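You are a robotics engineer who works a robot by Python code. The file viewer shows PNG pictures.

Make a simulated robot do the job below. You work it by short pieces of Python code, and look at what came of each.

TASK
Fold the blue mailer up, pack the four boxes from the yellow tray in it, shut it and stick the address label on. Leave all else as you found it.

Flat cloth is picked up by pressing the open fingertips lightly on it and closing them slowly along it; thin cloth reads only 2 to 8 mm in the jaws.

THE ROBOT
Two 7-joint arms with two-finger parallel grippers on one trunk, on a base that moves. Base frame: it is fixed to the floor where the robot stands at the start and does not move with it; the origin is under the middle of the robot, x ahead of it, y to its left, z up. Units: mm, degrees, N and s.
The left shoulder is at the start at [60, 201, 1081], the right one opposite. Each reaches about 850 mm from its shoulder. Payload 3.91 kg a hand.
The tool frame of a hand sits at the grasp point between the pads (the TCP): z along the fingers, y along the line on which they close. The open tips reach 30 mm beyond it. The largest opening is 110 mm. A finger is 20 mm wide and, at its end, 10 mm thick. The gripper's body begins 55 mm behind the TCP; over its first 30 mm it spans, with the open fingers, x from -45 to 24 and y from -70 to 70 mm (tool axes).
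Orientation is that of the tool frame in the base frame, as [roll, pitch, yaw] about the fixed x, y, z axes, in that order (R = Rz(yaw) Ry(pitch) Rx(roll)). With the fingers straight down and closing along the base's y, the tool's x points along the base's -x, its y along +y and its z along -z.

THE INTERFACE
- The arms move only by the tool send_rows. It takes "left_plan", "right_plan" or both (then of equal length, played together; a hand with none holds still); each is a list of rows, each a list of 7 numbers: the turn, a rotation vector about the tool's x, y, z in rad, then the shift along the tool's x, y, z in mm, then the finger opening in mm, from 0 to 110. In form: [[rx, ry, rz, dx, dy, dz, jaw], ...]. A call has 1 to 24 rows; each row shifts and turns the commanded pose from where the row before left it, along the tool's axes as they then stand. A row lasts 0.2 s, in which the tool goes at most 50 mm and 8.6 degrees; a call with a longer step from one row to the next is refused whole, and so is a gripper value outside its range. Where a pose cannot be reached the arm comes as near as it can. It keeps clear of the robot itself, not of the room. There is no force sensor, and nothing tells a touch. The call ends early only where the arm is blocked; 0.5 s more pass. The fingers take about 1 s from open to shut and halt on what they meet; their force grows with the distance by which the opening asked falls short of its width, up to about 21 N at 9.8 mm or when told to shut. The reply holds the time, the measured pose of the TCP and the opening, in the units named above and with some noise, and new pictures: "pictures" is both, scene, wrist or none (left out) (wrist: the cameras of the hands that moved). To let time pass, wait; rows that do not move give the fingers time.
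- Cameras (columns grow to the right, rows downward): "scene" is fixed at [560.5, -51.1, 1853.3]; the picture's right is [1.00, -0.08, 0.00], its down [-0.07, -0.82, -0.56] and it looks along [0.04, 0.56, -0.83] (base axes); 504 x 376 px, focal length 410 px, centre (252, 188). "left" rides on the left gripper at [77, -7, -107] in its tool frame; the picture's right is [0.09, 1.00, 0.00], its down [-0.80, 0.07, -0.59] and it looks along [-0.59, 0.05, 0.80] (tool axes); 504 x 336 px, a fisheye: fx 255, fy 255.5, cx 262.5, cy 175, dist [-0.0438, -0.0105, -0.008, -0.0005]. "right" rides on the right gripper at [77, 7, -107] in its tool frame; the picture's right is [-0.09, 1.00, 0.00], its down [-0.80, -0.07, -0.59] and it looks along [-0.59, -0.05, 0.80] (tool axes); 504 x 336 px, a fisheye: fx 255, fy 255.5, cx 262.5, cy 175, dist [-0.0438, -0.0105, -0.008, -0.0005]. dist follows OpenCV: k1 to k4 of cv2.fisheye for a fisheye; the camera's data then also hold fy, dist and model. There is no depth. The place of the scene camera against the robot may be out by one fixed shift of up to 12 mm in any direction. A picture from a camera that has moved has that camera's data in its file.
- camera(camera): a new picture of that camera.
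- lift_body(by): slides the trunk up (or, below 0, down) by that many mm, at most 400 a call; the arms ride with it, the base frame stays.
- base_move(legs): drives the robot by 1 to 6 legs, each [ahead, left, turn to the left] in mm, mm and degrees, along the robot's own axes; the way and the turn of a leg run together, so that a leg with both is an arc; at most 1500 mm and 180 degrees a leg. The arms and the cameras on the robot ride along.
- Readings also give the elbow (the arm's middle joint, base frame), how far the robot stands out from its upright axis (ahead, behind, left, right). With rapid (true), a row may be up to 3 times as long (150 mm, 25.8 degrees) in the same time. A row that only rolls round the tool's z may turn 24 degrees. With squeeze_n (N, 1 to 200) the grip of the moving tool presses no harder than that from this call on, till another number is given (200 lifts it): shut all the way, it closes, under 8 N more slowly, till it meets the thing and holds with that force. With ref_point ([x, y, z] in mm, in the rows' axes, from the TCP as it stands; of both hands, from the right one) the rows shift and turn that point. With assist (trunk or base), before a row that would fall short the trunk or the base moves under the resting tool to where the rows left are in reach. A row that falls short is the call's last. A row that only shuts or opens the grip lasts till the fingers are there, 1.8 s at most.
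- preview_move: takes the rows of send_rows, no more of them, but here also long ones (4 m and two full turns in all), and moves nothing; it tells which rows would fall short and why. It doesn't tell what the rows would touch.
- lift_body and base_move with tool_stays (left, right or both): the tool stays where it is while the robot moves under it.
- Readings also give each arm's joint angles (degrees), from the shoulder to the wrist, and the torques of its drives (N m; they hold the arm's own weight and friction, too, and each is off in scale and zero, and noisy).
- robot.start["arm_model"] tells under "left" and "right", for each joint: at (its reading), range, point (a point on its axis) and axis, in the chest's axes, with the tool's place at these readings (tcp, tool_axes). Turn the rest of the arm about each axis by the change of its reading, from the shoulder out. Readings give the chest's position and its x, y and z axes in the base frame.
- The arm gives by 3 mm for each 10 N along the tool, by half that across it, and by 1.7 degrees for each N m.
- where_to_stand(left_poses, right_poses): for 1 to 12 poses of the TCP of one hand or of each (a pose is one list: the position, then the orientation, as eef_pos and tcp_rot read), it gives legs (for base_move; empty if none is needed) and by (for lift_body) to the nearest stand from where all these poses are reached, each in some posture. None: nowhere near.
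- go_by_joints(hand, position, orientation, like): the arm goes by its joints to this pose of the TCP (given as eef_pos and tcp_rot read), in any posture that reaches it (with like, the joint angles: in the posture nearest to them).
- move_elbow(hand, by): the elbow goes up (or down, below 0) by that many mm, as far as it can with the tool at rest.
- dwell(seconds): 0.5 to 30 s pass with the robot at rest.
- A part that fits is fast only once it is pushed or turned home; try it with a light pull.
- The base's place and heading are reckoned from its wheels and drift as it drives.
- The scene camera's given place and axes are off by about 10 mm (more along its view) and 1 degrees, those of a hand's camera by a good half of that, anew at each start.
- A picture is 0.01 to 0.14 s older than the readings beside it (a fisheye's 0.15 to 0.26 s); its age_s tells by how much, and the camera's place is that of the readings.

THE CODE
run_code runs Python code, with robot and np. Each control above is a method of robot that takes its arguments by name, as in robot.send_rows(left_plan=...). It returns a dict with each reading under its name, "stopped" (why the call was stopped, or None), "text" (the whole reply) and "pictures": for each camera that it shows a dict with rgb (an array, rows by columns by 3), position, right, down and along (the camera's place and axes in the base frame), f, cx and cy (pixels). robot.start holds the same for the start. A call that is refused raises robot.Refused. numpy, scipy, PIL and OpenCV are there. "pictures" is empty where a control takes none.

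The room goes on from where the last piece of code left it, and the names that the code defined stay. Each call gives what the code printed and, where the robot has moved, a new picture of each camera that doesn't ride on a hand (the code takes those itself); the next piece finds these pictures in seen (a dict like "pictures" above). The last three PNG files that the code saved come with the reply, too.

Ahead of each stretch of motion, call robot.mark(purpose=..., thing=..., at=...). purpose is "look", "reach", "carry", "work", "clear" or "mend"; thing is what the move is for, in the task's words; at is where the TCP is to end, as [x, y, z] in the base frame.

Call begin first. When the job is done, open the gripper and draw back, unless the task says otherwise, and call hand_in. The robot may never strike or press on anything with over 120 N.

Request:
begin()

```text
The code runs in /workdir/runs/start0.
time: 0.0
left_eef_pos: [182.2, 567.8, 1094.1]
left_tcp_rot: [-179.9, 0.1, -180.0]
left_gripper_width: 110.1
left_joint angles: [36.1, -3.4, -27.8, 94.3, -10.8, 70.9, -62.2]
left_joint torques: [-0.79, -7.68, 1.06, -5.79, -0.04, 0.01, 0.0]
left_elbow: [43.9, 307.4, 1402.3]
right_eef_pos: [374.5, 43.7, 1108.2]
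right_tcp_rot: [-179.9, 0.0, 180.0]
right_gripper_width: 110.0
right_joint angles: [-39.8, 30.4, 6.9, 89.8, -17.8, 75.5, 53.0]
right_joint torques: [-4.84, -8.85, 1.24, -6.47, 0.01, 0.06, 0.03]
right_elbow: [193.9, -197.3, 1393.2]
trunk travel left (down, up): [-525.0, 65.0]
robot x, y, heading: [1.0, -1.3, -0.3]
stands out: [427.0, 287.0, 638.0, 297.0]
chest position: [1.3, 0.7, 1080.7]
chest axes: [[1.0, 0.0, -0.001], [0.0, 1.0, -0.0012], [0.001, 0.0012, 1.0]]
at 0 s; pictures: scene
```

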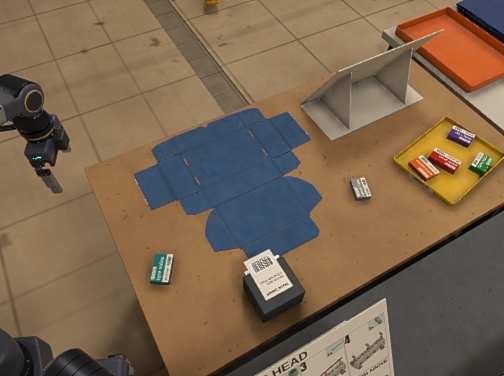

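```python
import json, os
from PIL import Image
print(robot.start.keys())
for k,v in robot.start.items():
    if k not in ('pictures',): print(k, v)
p=robot.start['pictures']['scene']
print({k:(v if k!='rgb' else v.shape) for k,v in p.items()})
print([m for m in dir(robot) if not m.startswith('_')])
im=Image.fromarray(p['rgb']); im.resize((1512,1128),Image.LANCZOS).save('s0.png')
for c in ['left','right']:
    r=robot.camera(camera=c)
    q=r['pictures'][c]
    print({k:(v if k!='rgb' else v.shape) for k,v in q.items()})
    Image.fromarray(q['rgb']).resize((1008,672),Image.LANCZOS).save(c+'0.png')
```

```text
dict_keys(['stopped', 'text', 'time', 'left_eef_pos', 'left_tcp_rot', 'left_gripper_width', 'left_joint angles', 'left_joint torques', 'left_elbow', 'right_eef_pos', 'right_tcp_rot', 'right_gripper_width', 'right_joint angles', 'right_joint torques', 'right_elbow', 'trunk travel left (down, up)', 'robot x, y, heading', 'stands out', 'chest position', 'chest axes', 'pictures', 'arm_model'])
stopped None
text time: 0.0
left_eef_pos: [182.2, 567.8, 1094.1]
left_tcp_rot: [-179.9, 0.1, -180.0]
left_gripper_width: 110.1
left_joint angles: [36.1, -3.4, -27.8, 94.3, -10.8, 70.9, -62.2]
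left_joint torques: [-0.79, -7.68, 1.06, -5.79, -0.04, 0.01, 0.0]
left_elbow: [43.9, 307.4, 1402.3]
right_eef_pos: [374.5, 43.7, 1108.2]
right_tcp_rot: [-179.9, 0.0, 180.0]
right_gripper_width: 110.0
right_joint angles: [-39.8, 30.4, 6.9, 89.8, -17.8, 75.5, 53.0]
right_joint torques: [-4.84, -8.85, 1.24, -6.47, 0.01, 0.06, 0.03]
right_elbow: [193.9, -197.3, 1393.2]
trunk travel left (down, up): [-525.0, 65.0]
robot x, y, heading: [1.0, -1.3, -0.3]
stands out: [427.0, 287.0, 638.0, 297.0]
chest position: [1.3, 0.7, 1080.7]
chest axes: [[1.0, 0.0, -0.001], [0.0, 1.0, -0.0012], [0.001, 0.0012, 1.0]]
time 0.0
left_eef_pos [182.2, 567.8, 1094.1]
left_tcp_rot [-179.9, 0.1, -180.0]
left_gripper_width 110.1
left_joint angles [36.1, -3.4, -27.8, 94.3, -10.8, 70.9, -62.2]
left_joint torques [-0.79, -7.68, 1.06, -5.79, -0.04, 0.01, 0.0]
left_elbow [43.9, 307.4, 1402.3]
right_eef_pos [374.5, 43.7, 1108.2]
right_tcp_rot [-179.9, 0.0, 180.0]
right_gripper_width 110.0
right_joint angles [-39.8, 30.4, 6.9, 89.8, -17.8, 75.5, 53.0]
right_joint torques [-4.84, -8.85, 1.24, -6.47, 0.01, 0.06, 0.03]
right_elbow [193.9, -197.3, 1393.2]
trunk travel left (down, up) [-525.0, 65.0]
robot x, y, heading [1.0, -1.3, -0.3]
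stands out [427.0, 287.0, 638.0, 297.0]
chest position [1.3, 0.7, 1080.7]
chest axes [[1.0, 0.0, -0.001], [0.0, 1.0, -0.0012], [0.001, 0.0012, 1.0]]
arm_model {'left': {'at': [36.08, -3.44, -27.8, 94.26, -10.82, 70.87, -62.15], 'range': [[-129.0, 129.0], [-84.0, 118.0], [-147.0, 147.0], [2.0, 152.0], [-164.0, 164.0], [-115.0, 115.0], [-172.0, 172.0]], 'point': [[59.1, 145.1, -150.7], [58.9, 200.1, 0.5], [53.9, 231.4, 96.9], [42.2, 304.2, 321.7], [86.3, 387.7, 289.1], [180.0, 565.0, 219.9], [180.1, 565.1, 149.9]], 'axis': [[-0.001, 0.3418, 0.9398], [-0.5886, 0.7595, -0.2768], [0.0495, -0.308, -0.9501], [-0.897, 0.4047, -0.1779], [-0.4418, -0.8358, 0.3261], [-0.8842, 0.4672, -0.0005], [-0.0012, -0.0012, 1.0]], 'slides': [False, False, False, False, False, False, False], 'tcp': [180.2, 565.2, 14.9], 'tool_axes': [[-1.0, 0.0001, -0.0012], [0.0, 1.0, 0.0012], [0.0012, 0.0012, -1.0]]}, 'right': {'at': [-39.77, 30.41, 6.87, 89.82, -17.82, 75.51, 52.97], 'range': [[-129.0, 129.0], [-84.0, 118.0], [-147.0, 147.0], [2.0, 152.0], [-164.0, 164.0], [-115.0, 115.0], [-172.0, 172.0]], 'point': [[59.1, -147.3, -151.1], [58.9, -202.7, 0.0], [98.3, -201.9, 93.5], [190.1, -200.2, 311.5], [248.3, -123.0, 286.7], [372.0, 41.1, 234.1], [372.1, 41.2, 164.1]], 'axis': [[0.001, 0.344, -0.939], [-0.6399, 0.7217, 0.2638], [0.3882, 0.0073, 0.9216], [-0.7147, 0.6337, 0.296], [0.5831, 0.7735, -0.2483], [-0.7986, 0.6019, -0.0004], [0.0015, 0.0013, -1.0]], 'slides': [False, False, False, False, False, False, False], 'tcp': [372.3, 41.4, 29.1], 'tool_axes': [[-1.0, -0.0004, -0.0015], [-0.0004, 1.0, 0.0013], [0.0015, 0.0013, -1.0]]}}
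{'position': array([ 560.5,  -51.1, 1853.3]), 'right': array([ 0.9968, -0.0797,  0.    ]), 'down': array([-0.0657, -0.8225, -0.5649]), 'along': array([ 0.045 ,  0.5631, -0.8252]), 'f': 410.5, 'cx': 252.0, 'cy': 188.0, 'age_s': 0.052, 'rgb': (376, 504, 3)}
['Refused', 'start']
{'position': array([ 104.9,  562.6, 1199. ]), 'right': array([-8.88e-02,  9.96e-01, -2.00e-04]), 'down': array([0.8009, 0.0715, 0.5945]), 'along': array([ 0.5922,  0.0527, -0.8041]), 'f': 255.0, 'cx': 262.5, 'cy': 175.0, 'fy': 255.5, 'dist': array([-0.0438, -0.0105, -0.008 , -0.0005]), 'model': 'fisheye', 'age_s': 0.221, 'rgb': (336, 504, 3)}
{'position': array([ 296.7,   51.4, 1214.5]), 'right': array([ 8.670e-02,  9.963e-01, -4.000e-04]), 'down': array([ 0.8019, -0.0696,  0.5934]), 'along': array([ 0.5911, -0.0517, -0.8049]), 'f': 255.0, 'cx': 262.5, 'cy': 175.0, 'fy': 255.5, 'dist': array([-0.0438, -0.0105, -0.008 , -0.0005]), 'model': 'fisheye', 'age_s': 0.189, 'rgb': (336, 504, 3)}
at 0 s; pictures: s0.png, left0.png, right0.png
```

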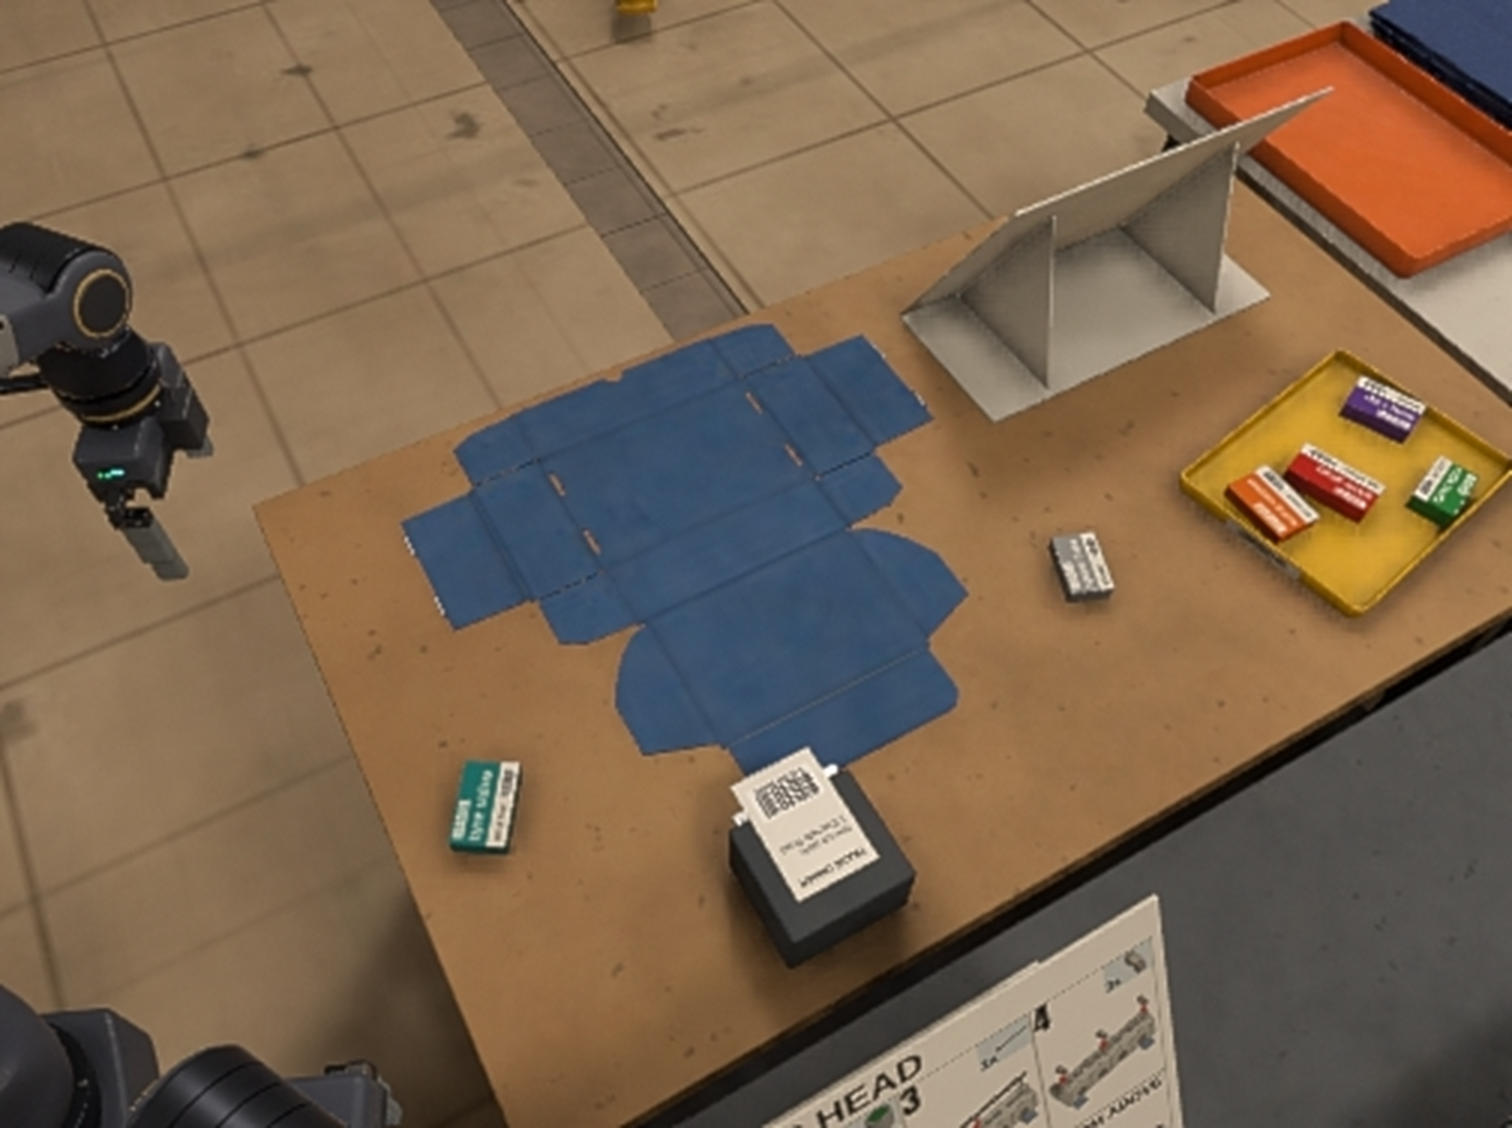

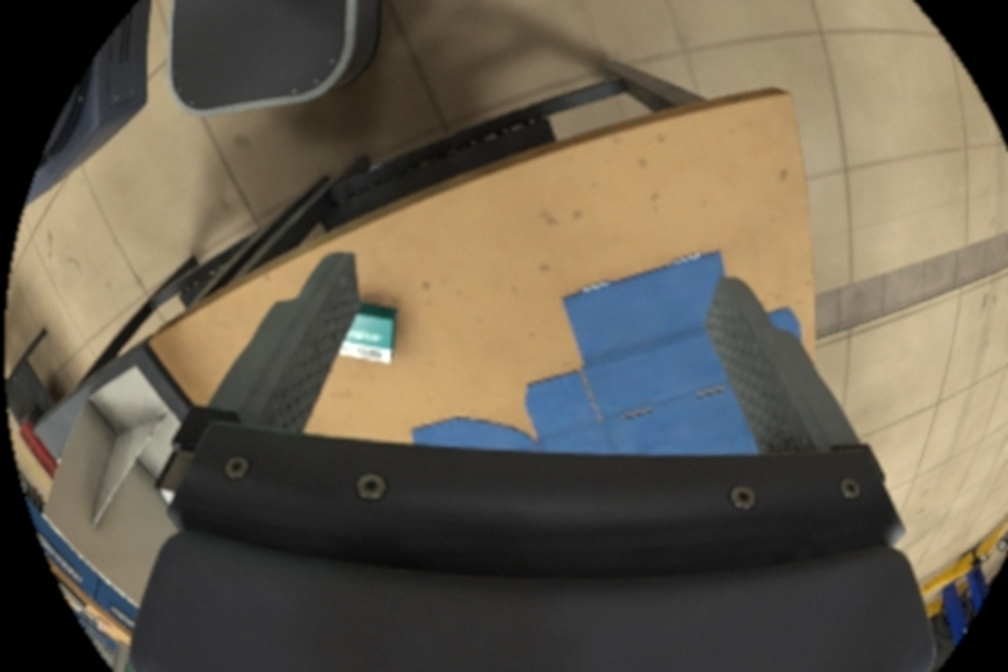

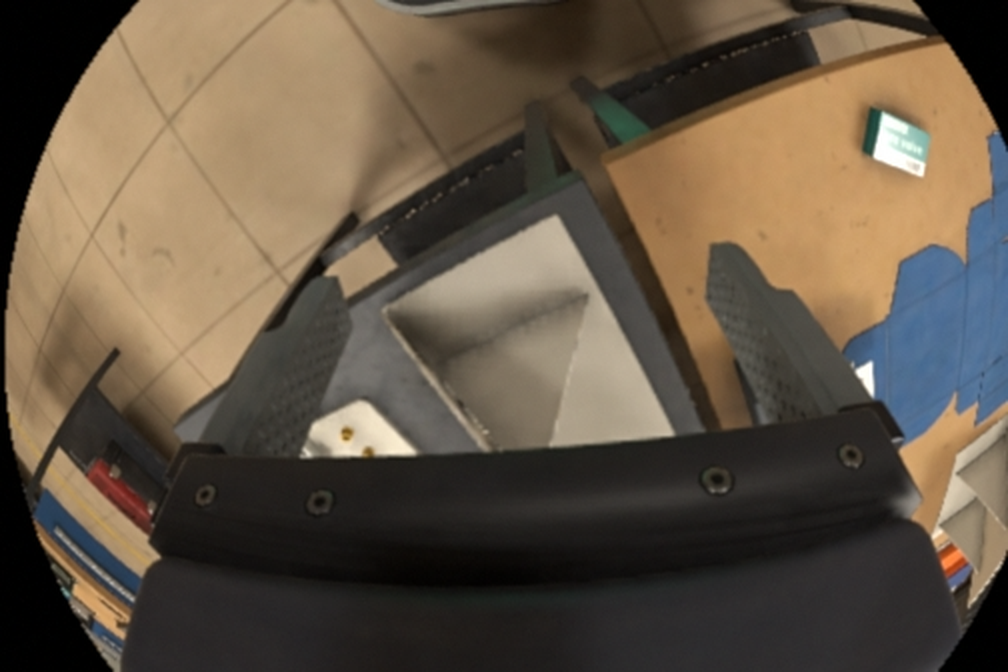

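```python
import cv2
from scipy.spatial.transform import Rotation as Rot
from scipy.optimize import least_squares
np.set_printoptions(precision=1,suppress=True,linewidth=160)
def camR(c): return np.array([c['right'],c['down'],c['along']],float)
def ray(c,uv):
    uv=np.atleast_2d(np.array(uv,float))
    x=(uv[:,0]-c['cx'])/c['f']; y=(uv[:,1]-c['cy'])/c.get('fy',c['f'])
    if c.get('model')=='fisheye':
        k=c['dist']; td=np.hypot(x,y); t=td.copy()
        for _ in range(20):
            t2=t*t; f=t*(1+k[0]*t2+k[1]*t2**2+k[2]*t2**3+k[3]*t2**4)-td
            df=1+3*k[0]*t2+5*k[1]*t2**2+7*k[2]*t2**3+9*k[3]*t2**4
            t=t-f/df
        s=np.sin(t)/np.maximum(td,1e-9)
        d=np.stack([x*s,y*s,np.cos(t)],1)
    else:
        d=np.stack([x,y,np.ones_like(x)],1); d/=np.linalg.norm(d,axis=1)[:,None]
    return d@camR(c)
def proj(c,P):
    P=np.array(P,float); sh=P.shape[:-1]; q=(P.reshape(-1,3)-c['position'])@camR(c).T
    if c.get('model')=='fisheye':
        k=c['dist']; r=np.hypot(q[:,0],q[:,1]); t=np.arctan2(r,q[:,2]); t2=t*t
        td=t*(1+k[0]*t2+k[1]*t2**2+k[2]*t2**3+k[3]*t2**4)
        td=np.where(t>1.35,5,td)
        x=q[:,0]/np.maximum(r,1e-9)*td; y=q[:,1]/np.maximum(r,1e-9)*td
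    else:
        x=q[:,0]/q[:,2]; y=q[:,1]/q[:,2]
    return np.stack([x*c['f']+c['cx'],y*c.get('fy',c['f'])+c['cy']],1).reshape(sh+(2,))
def onz(c,uv,z):
    d=ray(c,uv); t=(z-c['position'][2])/d[:,2]; return c['position']+d*t[:,None]
def tri(obs):
    A=np.zeros((3,3)); b=np.zeros(3)
    for c,uv in obs:
        d=ray(c,uv)[0]; M=np.eye(3)-np.outer(d,d); A+=M; b+=M@c['position']
    P=np.linalg.solve(A,b)
    return P,[float(np.linalg.norm(np.cross(ray(c,uv)[0],P-c['position']))) for c,uv in obs]
def shot(cam,n=6):
    ims=[];pos=[]
    for i in range(n):
        q=robot.camera(camera=cam)['pictures'][cam]; ims.append(q['rgb'].astype(np.float32)); pos.append([q['position'],q['right'],q['down'],q['along']])
    q=dict(q); q['rgb']=np.mean(ims,0).round().astype(np.uint8); m=np.mean(pos,0)
    q['position']=m[0]; U,_,Vt=np.linalg.svd(m[1:]); R=U@Vt; q['right'],q['down'],q['along']=R
    return q
def crop(c,x0,y0,x1,y1,s,name,grid=10,pts=None,gain=1.0):
    im=c['rgb'][y0:y1,x0:x1]
    im=np.clip(im.astype(float)*gain,0,255).astype(np.uint8)
    im=cv2.resize(im,None,fx=s,fy=s,interpolation=cv2.INTER_CUBIC).copy()
    if grid:
        for x in range((x0//grid+1)*grid,x1,grid):
            X=int((x-x0+.5)*s); cv2.line(im,(X,0),(X,8),(255,255,0),1)
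            if x%(2*grid)==0: cv2.putText(im,str(x),(X-12,22),0,0.4,(255,255,0),1)
        for y in range((y0//grid+1)*grid,y1,grid):
            Y=int((y-y0+.5)*s); cv2.line(im,(0,Y),(8,Y),(255,255,0),1)
            if y%(2*grid)==0: cv2.putText(im,str(y),(10,Y+4),0,0.4,(255,255,0),1)
    if pts is not None:
        for u,v in pts: cv2.circle(im,(int((u-x0+.5)*s),int((v-y0+.5)*s)),3,(255,0,0),1)
    Image.fromarray(im).save(name)
S0=shot('scene',12); L0=shot('left'); R0=shot('right')
crop(S0,120,95,335,270,7,'a.png',gain=1.4)
crop(L0,160,30,430,235,5,'b.png')
crop(S0,290,20,504,220,6,'c.png',gain=1.2)
```

```text
at 0 s; pictures: a.png, b.png, c.png
```

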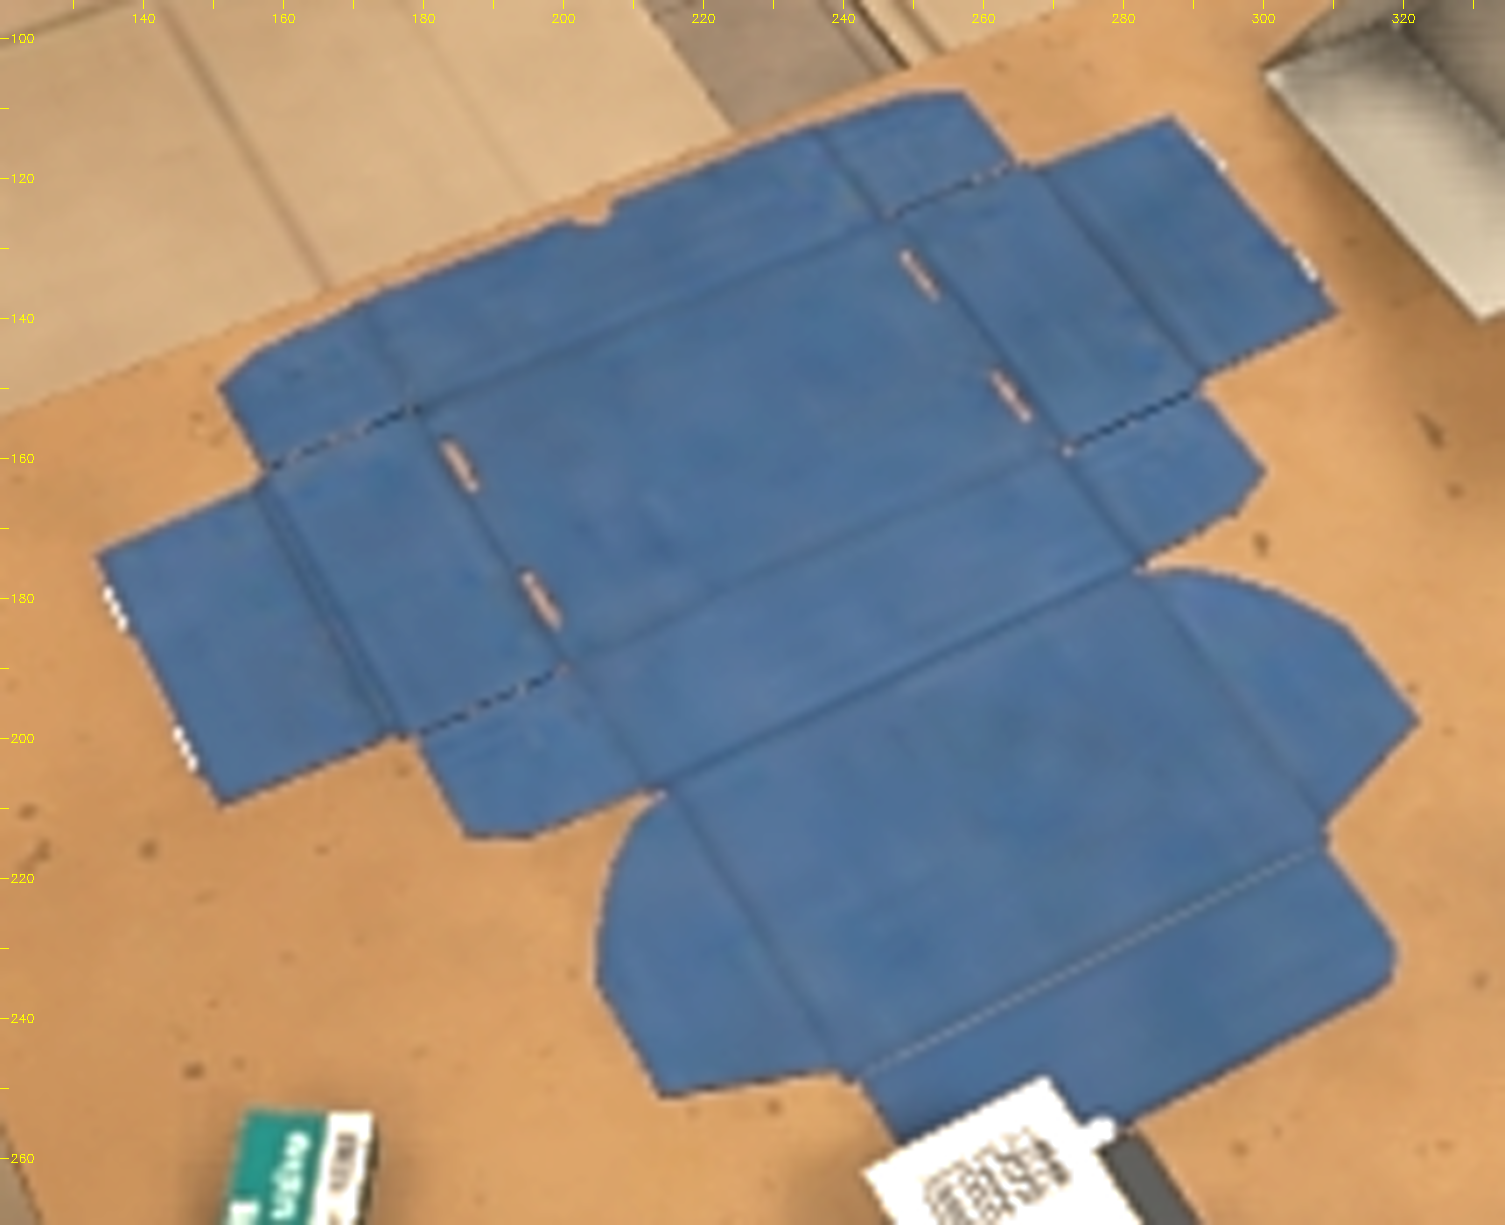

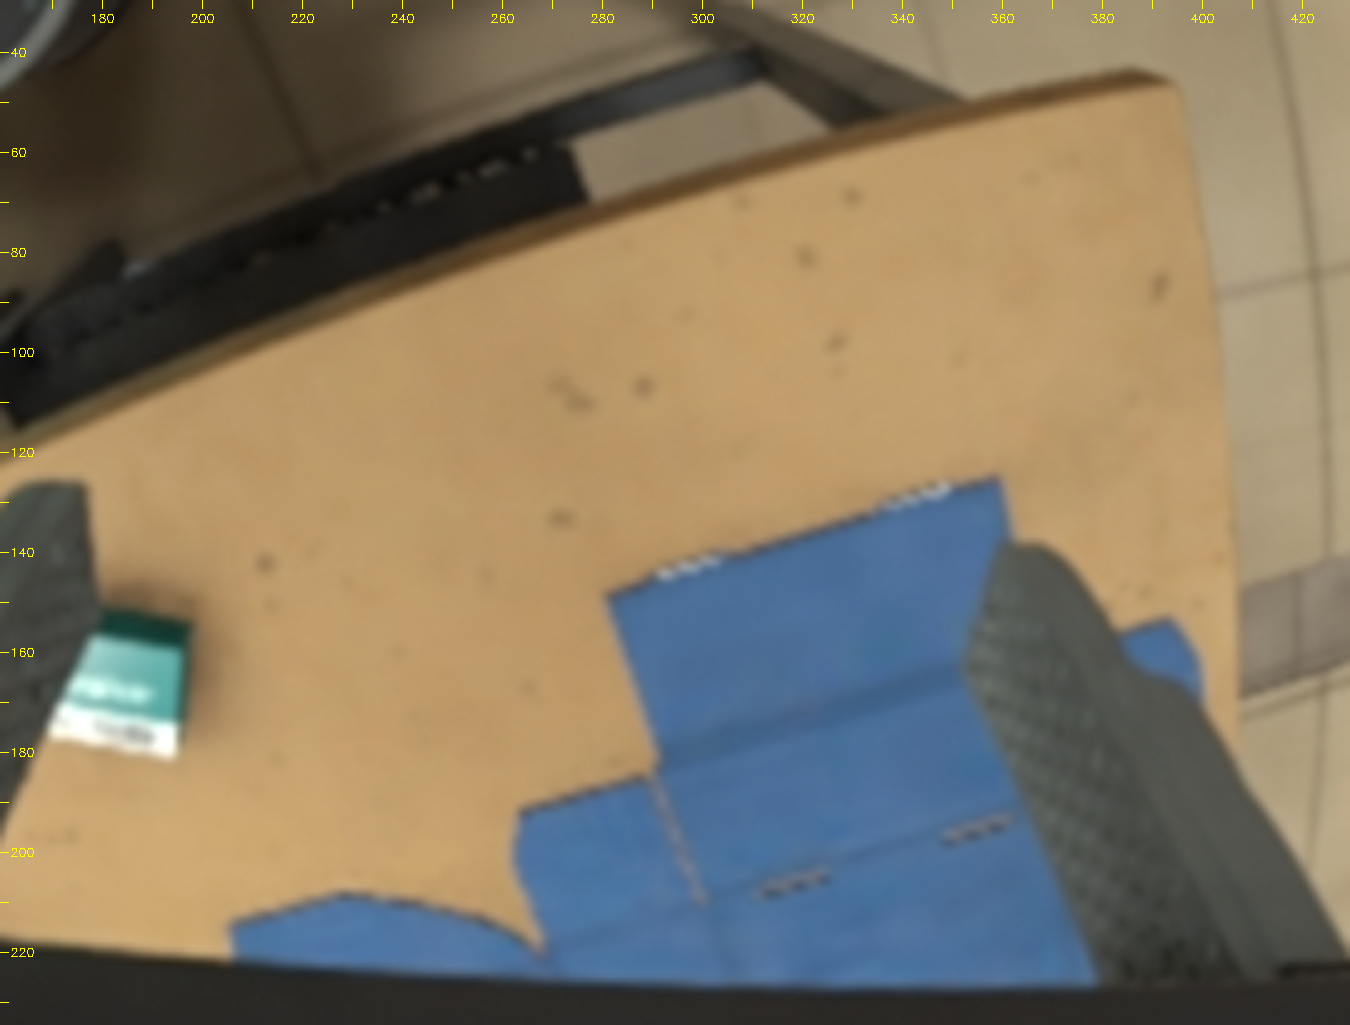

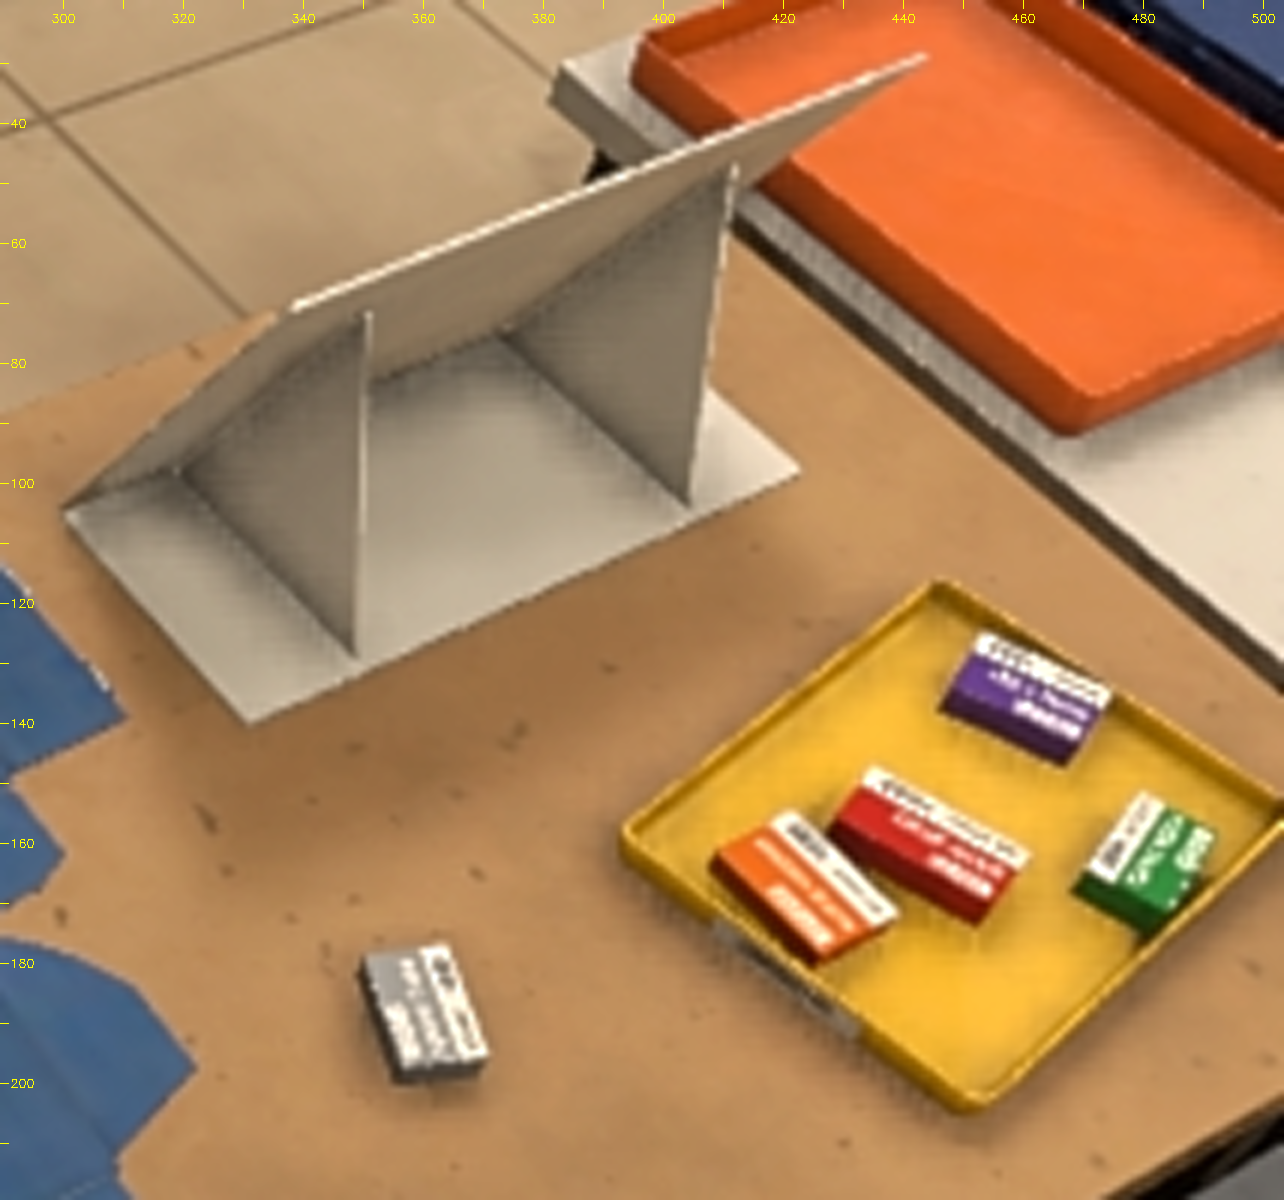

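```python
def cp(x0,y0,s,X,Y): return (x0+X/s-.5,y0+Y/s-.5)
pairs=[((97,555),(1000,478)),((222,806),(608,596)),((661,1098),(230,924)),((666,794),(543,957)),((149,848),(560,518)),((193,1070),(265,563)),((27,810),(643,386)),((543,599),(793,885)),((461,465),(978,829))]
for a,b in pairs:
    print(tri([(S0,cp(120,95,7,*a)),(L0,cp(160,30,5,*b))]))
print(tri([(S0,(255/3-.5,508/3-.5)),(L0,cp(160,30,5,1180,85))]))
crop(R0,280,0,504,240,5,'b.png')
```

```text
(array([255.8, 734. , 831.4]), [4.605923664355763, 4.6059236643559185])
(array([318.4, 607.6, 821.9]), [7.822655774286381, 7.822655774286168])
(array([499.7, 465.2, 811.3]), [10.221677439802745, 10.221677439802615])
(array([503.7, 603.9, 815.1]), [8.27959666089725, 8.27959666089702])
(array([289.8, 588.3, 822.6]), [7.56680447371663, 7.5668044737165125])
(array([315.7, 488.1, 817.4]), [9.899394934689294, 9.899394934689132])
(array([238.9, 608.6, 826.6]), [7.774030256322218, 7.77403025632224])
(array([451.1, 704.6, 819.4]), [5.887961141461244, 5.887961141461443])
(array([413.8, 777.7, 823.3]), [3.8695240424069794, 3.869524042406842])
(array([108.3, 757.1, 843.6]), [5.873261343364869, 5.87326134336483])
at 0 s; pictures: b.png
```

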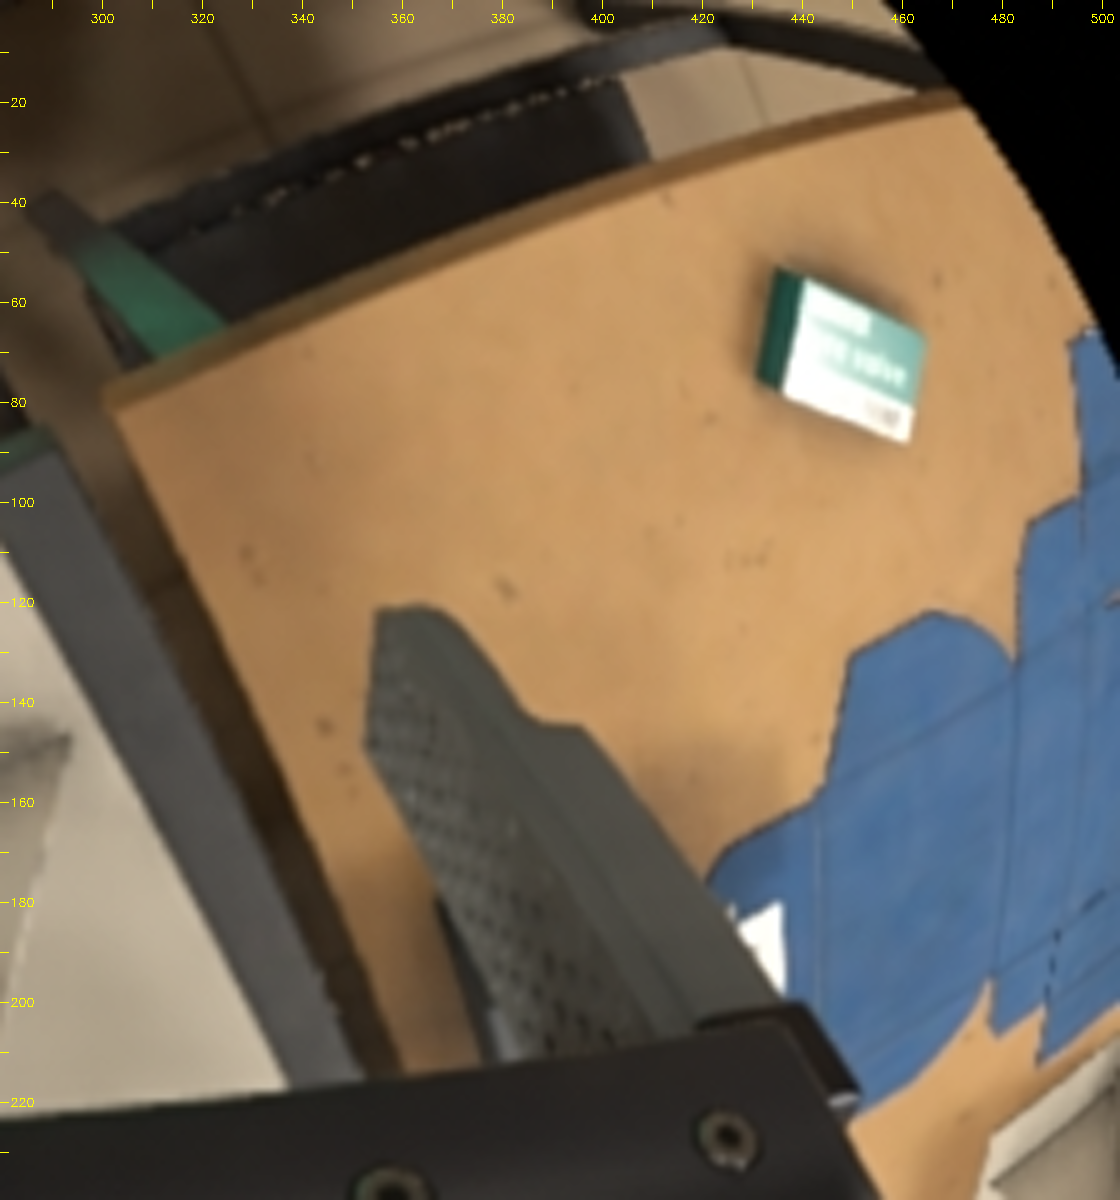

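```python
def adj(c,p):  # p: shift(3) in base, rotvec(3) in base (deg)
    c=dict(c); R=Rot.from_rotvec(np.radians(p[3:6])).as_matrix()
    c['position']=c['position']+p[:3]
    for k in('right','down','along'): c[k]=R@c[k]
    return c
sa=lambda X,Y:cp(120,95,7,X,Y); lb=lambda X,Y:cp(160,30,5,X,Y); rb=lambda X,Y:cp(280,0,5,X,Y)
obs=[{'S':sa(97,555),'L':lb(1000,478)},{'S':sa(222,806),'L':lb(608,596),'R':rb(1068,342)},{'S':sa(661,1098),'L':lb(230,924),'R':rb(850,657)},
{'S':sa(666,794),'L':lb(543,957),'R':rb(1014,668)},{'S':sa(149,848),'L':lb(560,518),'R':rb(1052,283)},{'S':sa(193,1070),'L':lb(265,563),'R':rb(937,277)},{'S':sa(27,810),'L':lb(643,386)},
{'S':sa(543,599),'L':lb(793,885)},{'S':sa(461,465),'L':lb(978,829)},{'S':(255/3-.5,508/3-.5),'L':lb(1180,85)},{'S':sa(1140,567),'R':rb(989,980)},{'S':sa(1266,470),'R':rb(995,1037)},{'S':sa(1336,312),'R':rb(1040,1066)},
{'S':sa(466,836),'L':lb(520,812),'R':rb(1028,523)},{'S':sa(836,1072),'R':rb(828,783)},{'S':(616/3-.5,968/3-.5),'R':rb(505,588)}]
C0={'S':S0,'L':L0,'R':R0}
def res(x):
    cs={k:adj(C0[k],x[6*i:6*i+6]) for i,k in enumerate('SLR')}; z=x[18]; r=[]
    for j,o in enumerate(obs):
        P=np.array([x[19+2*j],x[20+2*j],z])
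        for k,uv in o.items(): r+=list((proj(cs[k],P)-uv)/0.6)
    r+=list(x[0:3]/10)+list(x[3:6]/0.7)+list(x[6:9]/4)+list(x[9:12]/0.45)+list(x[12:15]/4)+list(x[15:18]/0.45)
    return np.array(r)
x0=np.r_[np.zeros(18),820,np.concatenate([onz(S0,o['S'],820)[0,:2] for o in obs])]
s=least_squares(res,x0,loss='soft_l1'); print(s.x[:19], s.cost); print(res(s.x))
cov=np.linalg.inv(s.jac.T@s.jac); print(np.sqrt(np.diag(cov))[:21])
SADJ=s.x[:6].copy(); ZT=s.x[18]
def ortho(c,z,org,ex,ey,u0,u1,v0,v1,s,name=None,grid=50,gain=1.0,lines=None):
    # picture right = ex, picture up = ey
    U,V=np.meshgrid(np.arange(u0,u1,1/s),np.arange(v1,v0,-1/s))
    P=np.array([org[0],org[1],0.])+U[...,None]*np.array(ex)+V[...,None]*np.array(ey); P[...,2]+=z
    uv=proj(c,P).astype(np.float32)
    im=cv2.remap(c['rgb'],uv[...,0],uv[...,1],cv2.INTER_CUBIC)
    im=np.clip(im*float(gain),0,255).astype(np.uint8)
    raw=im.copy()
    if grid:
        for u in np.arange(np.ceil(u0/grid)*grid,u1,grid):
            X=int((u-u0)*s); cv2.line(im,(X,0),(X,10),(255,255,0),1); cv2.putText(im,'%d'%u,(X-12,22),0,0.4,(255,255,0),1)
            for v in np.arange(np.ceil(v0/grid)*grid,v1,grid):
                Y=int((v1-v)*s); cv2.circle(im,(X,Y),1,(255,255,0),-1)
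        for v in np.arange(np.ceil(v0/grid)*grid,v1,grid):
            Y=int((v1-v)*s); cv2.putText(im,'%d'%v,(2,Y+4),0,0.4,(255,255,0),1)
    if lines:
        for ln in lines:
            pts=np.array([[(a-u0)*s,(v1-b)*s] for a,b in ln]); cv2.polylines(im,[np.round(pts*16).astype(np.int32)],False,(255,0,0),1,cv2.LINE_AA,4)
    if name: Image.fromarray(im).save(name)
    return raw
Sa=adj(S0,SADJ)
ortho(Sa,ZT,(0,0),(1,0,0),(0,1,0),-100,1700,-50,1400,0.8,'a.png',100,1.3);
```

```text
[  7.9  -0.1   1.3  -0.1  -0.7  -0.   -2.9  -1.9  -0.5  -0.3   0.1  -0.6   1.5   1.9   0.3   0.1  -0.1   0.  800.7] 8.903377328933605
[ 0.1  0.4  0.2 -0.   0.1 -0.1 -0.1 -0.2  0.1  0.1  0.2 -0.9 -0.7  0.4  0.1 -0.5 -0.5 -0.7 -0.2 -0.5 -0.4  0.9  0.1  0.5  0.3  0.4 -0.1 -0.7 -0.   0.1 -0.2
 -0.4  0.3  0.5  0.3  0.5  0.2 -0.1 -0.1 -0.  -0.   0.1  0.1  0.6  0.3  0.  -0.5 -1.1 -0.4  0.2  1.2  0.4  0.6 -1.1  0.   0.3  0.7  0.3 -0.3 -0.3 -0.7  0.1
  0.2  0.2  0.1 -0.   0.  -0.1 -0.5 -0.8 -1.2  0.1 -0.1  0.4  0.3  0.1  0.8 -0.   0.1 -0.1 -1.  -0.1 -0.7 -0.5 -0.1 -0.7  0.2 -1.3  0.4  0.5  0.1  0.3 -0.1
  0. ]
[9.8 7.4 8.5 0.4 0.5 0.4 4.3 4.3 3.5 0.4 0.4 0.4 3.7 4.  3.5 0.3 0.3 0.3 6.3 4.8 7.1]
at 0 s; pictures: a.png
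```

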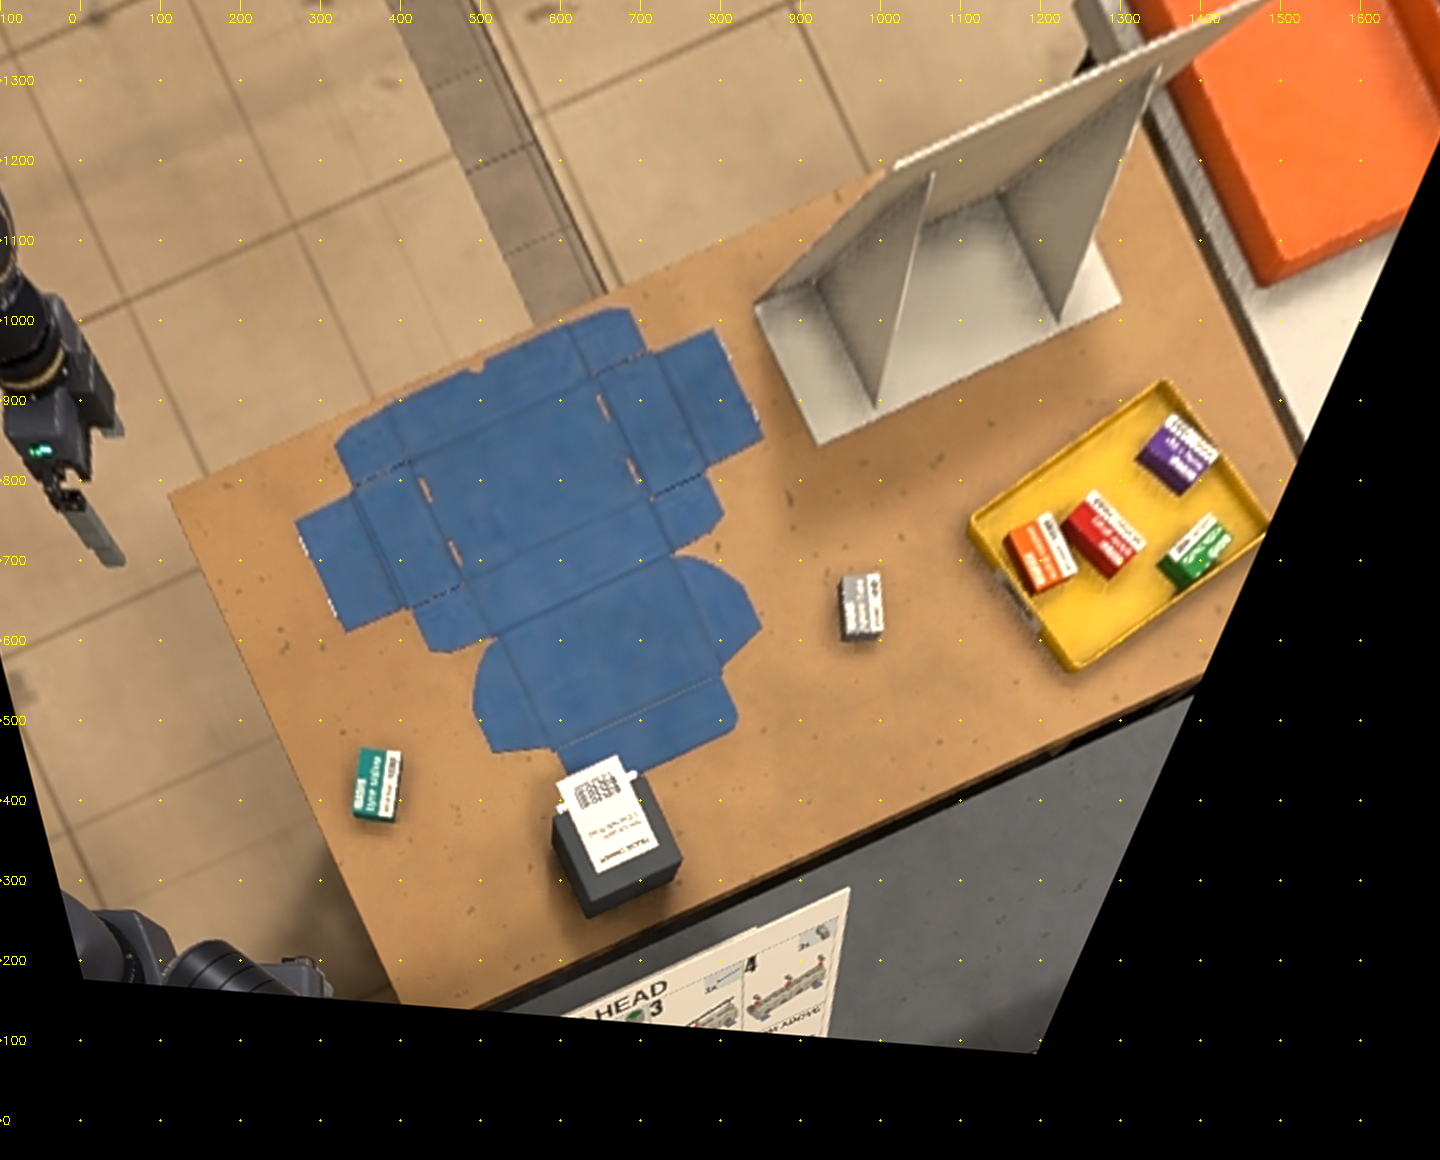

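```python
sl=onz(Sa,[sa(461,465),sa(543,599),sa(920,276),sa(1011,396)],ZT); print(sl)
ctr=sl.mean(0); d=(sl[0]+sl[1]-sl[2]-sl[3]); ang=np.degrees(np.arctan2(d[1],d[0])); print(ctr,ang,np.linalg.norm(d)/2)
ex=np.array([np.cos(np.radians(ang)),np.sin(np.radians(ang)),0]); ey=np.cross([0,0,1],ex)
S0b=shot('scene',30); Sa=adj(S0b,SADJ)
ortho(Sa,ZT,ctr,ex,ey,-320,320,-180,420,2.2,'a.png',20,1.5);
ortho(Sa,ZT,ctr,ex,ey,-1000,500,-400,700,1,'b.png',100,1.3);
```

```text
[[431.9 788.6 800.7]
 [469.4 709.3 800.7]
 [653.8 890.4 800.7]
 [690.8 811.9 800.7]]
[561.5 800.1 800.7] -155.2522107267337 244.02861216316998
at 0 s; pictures: a.png, b.png
```

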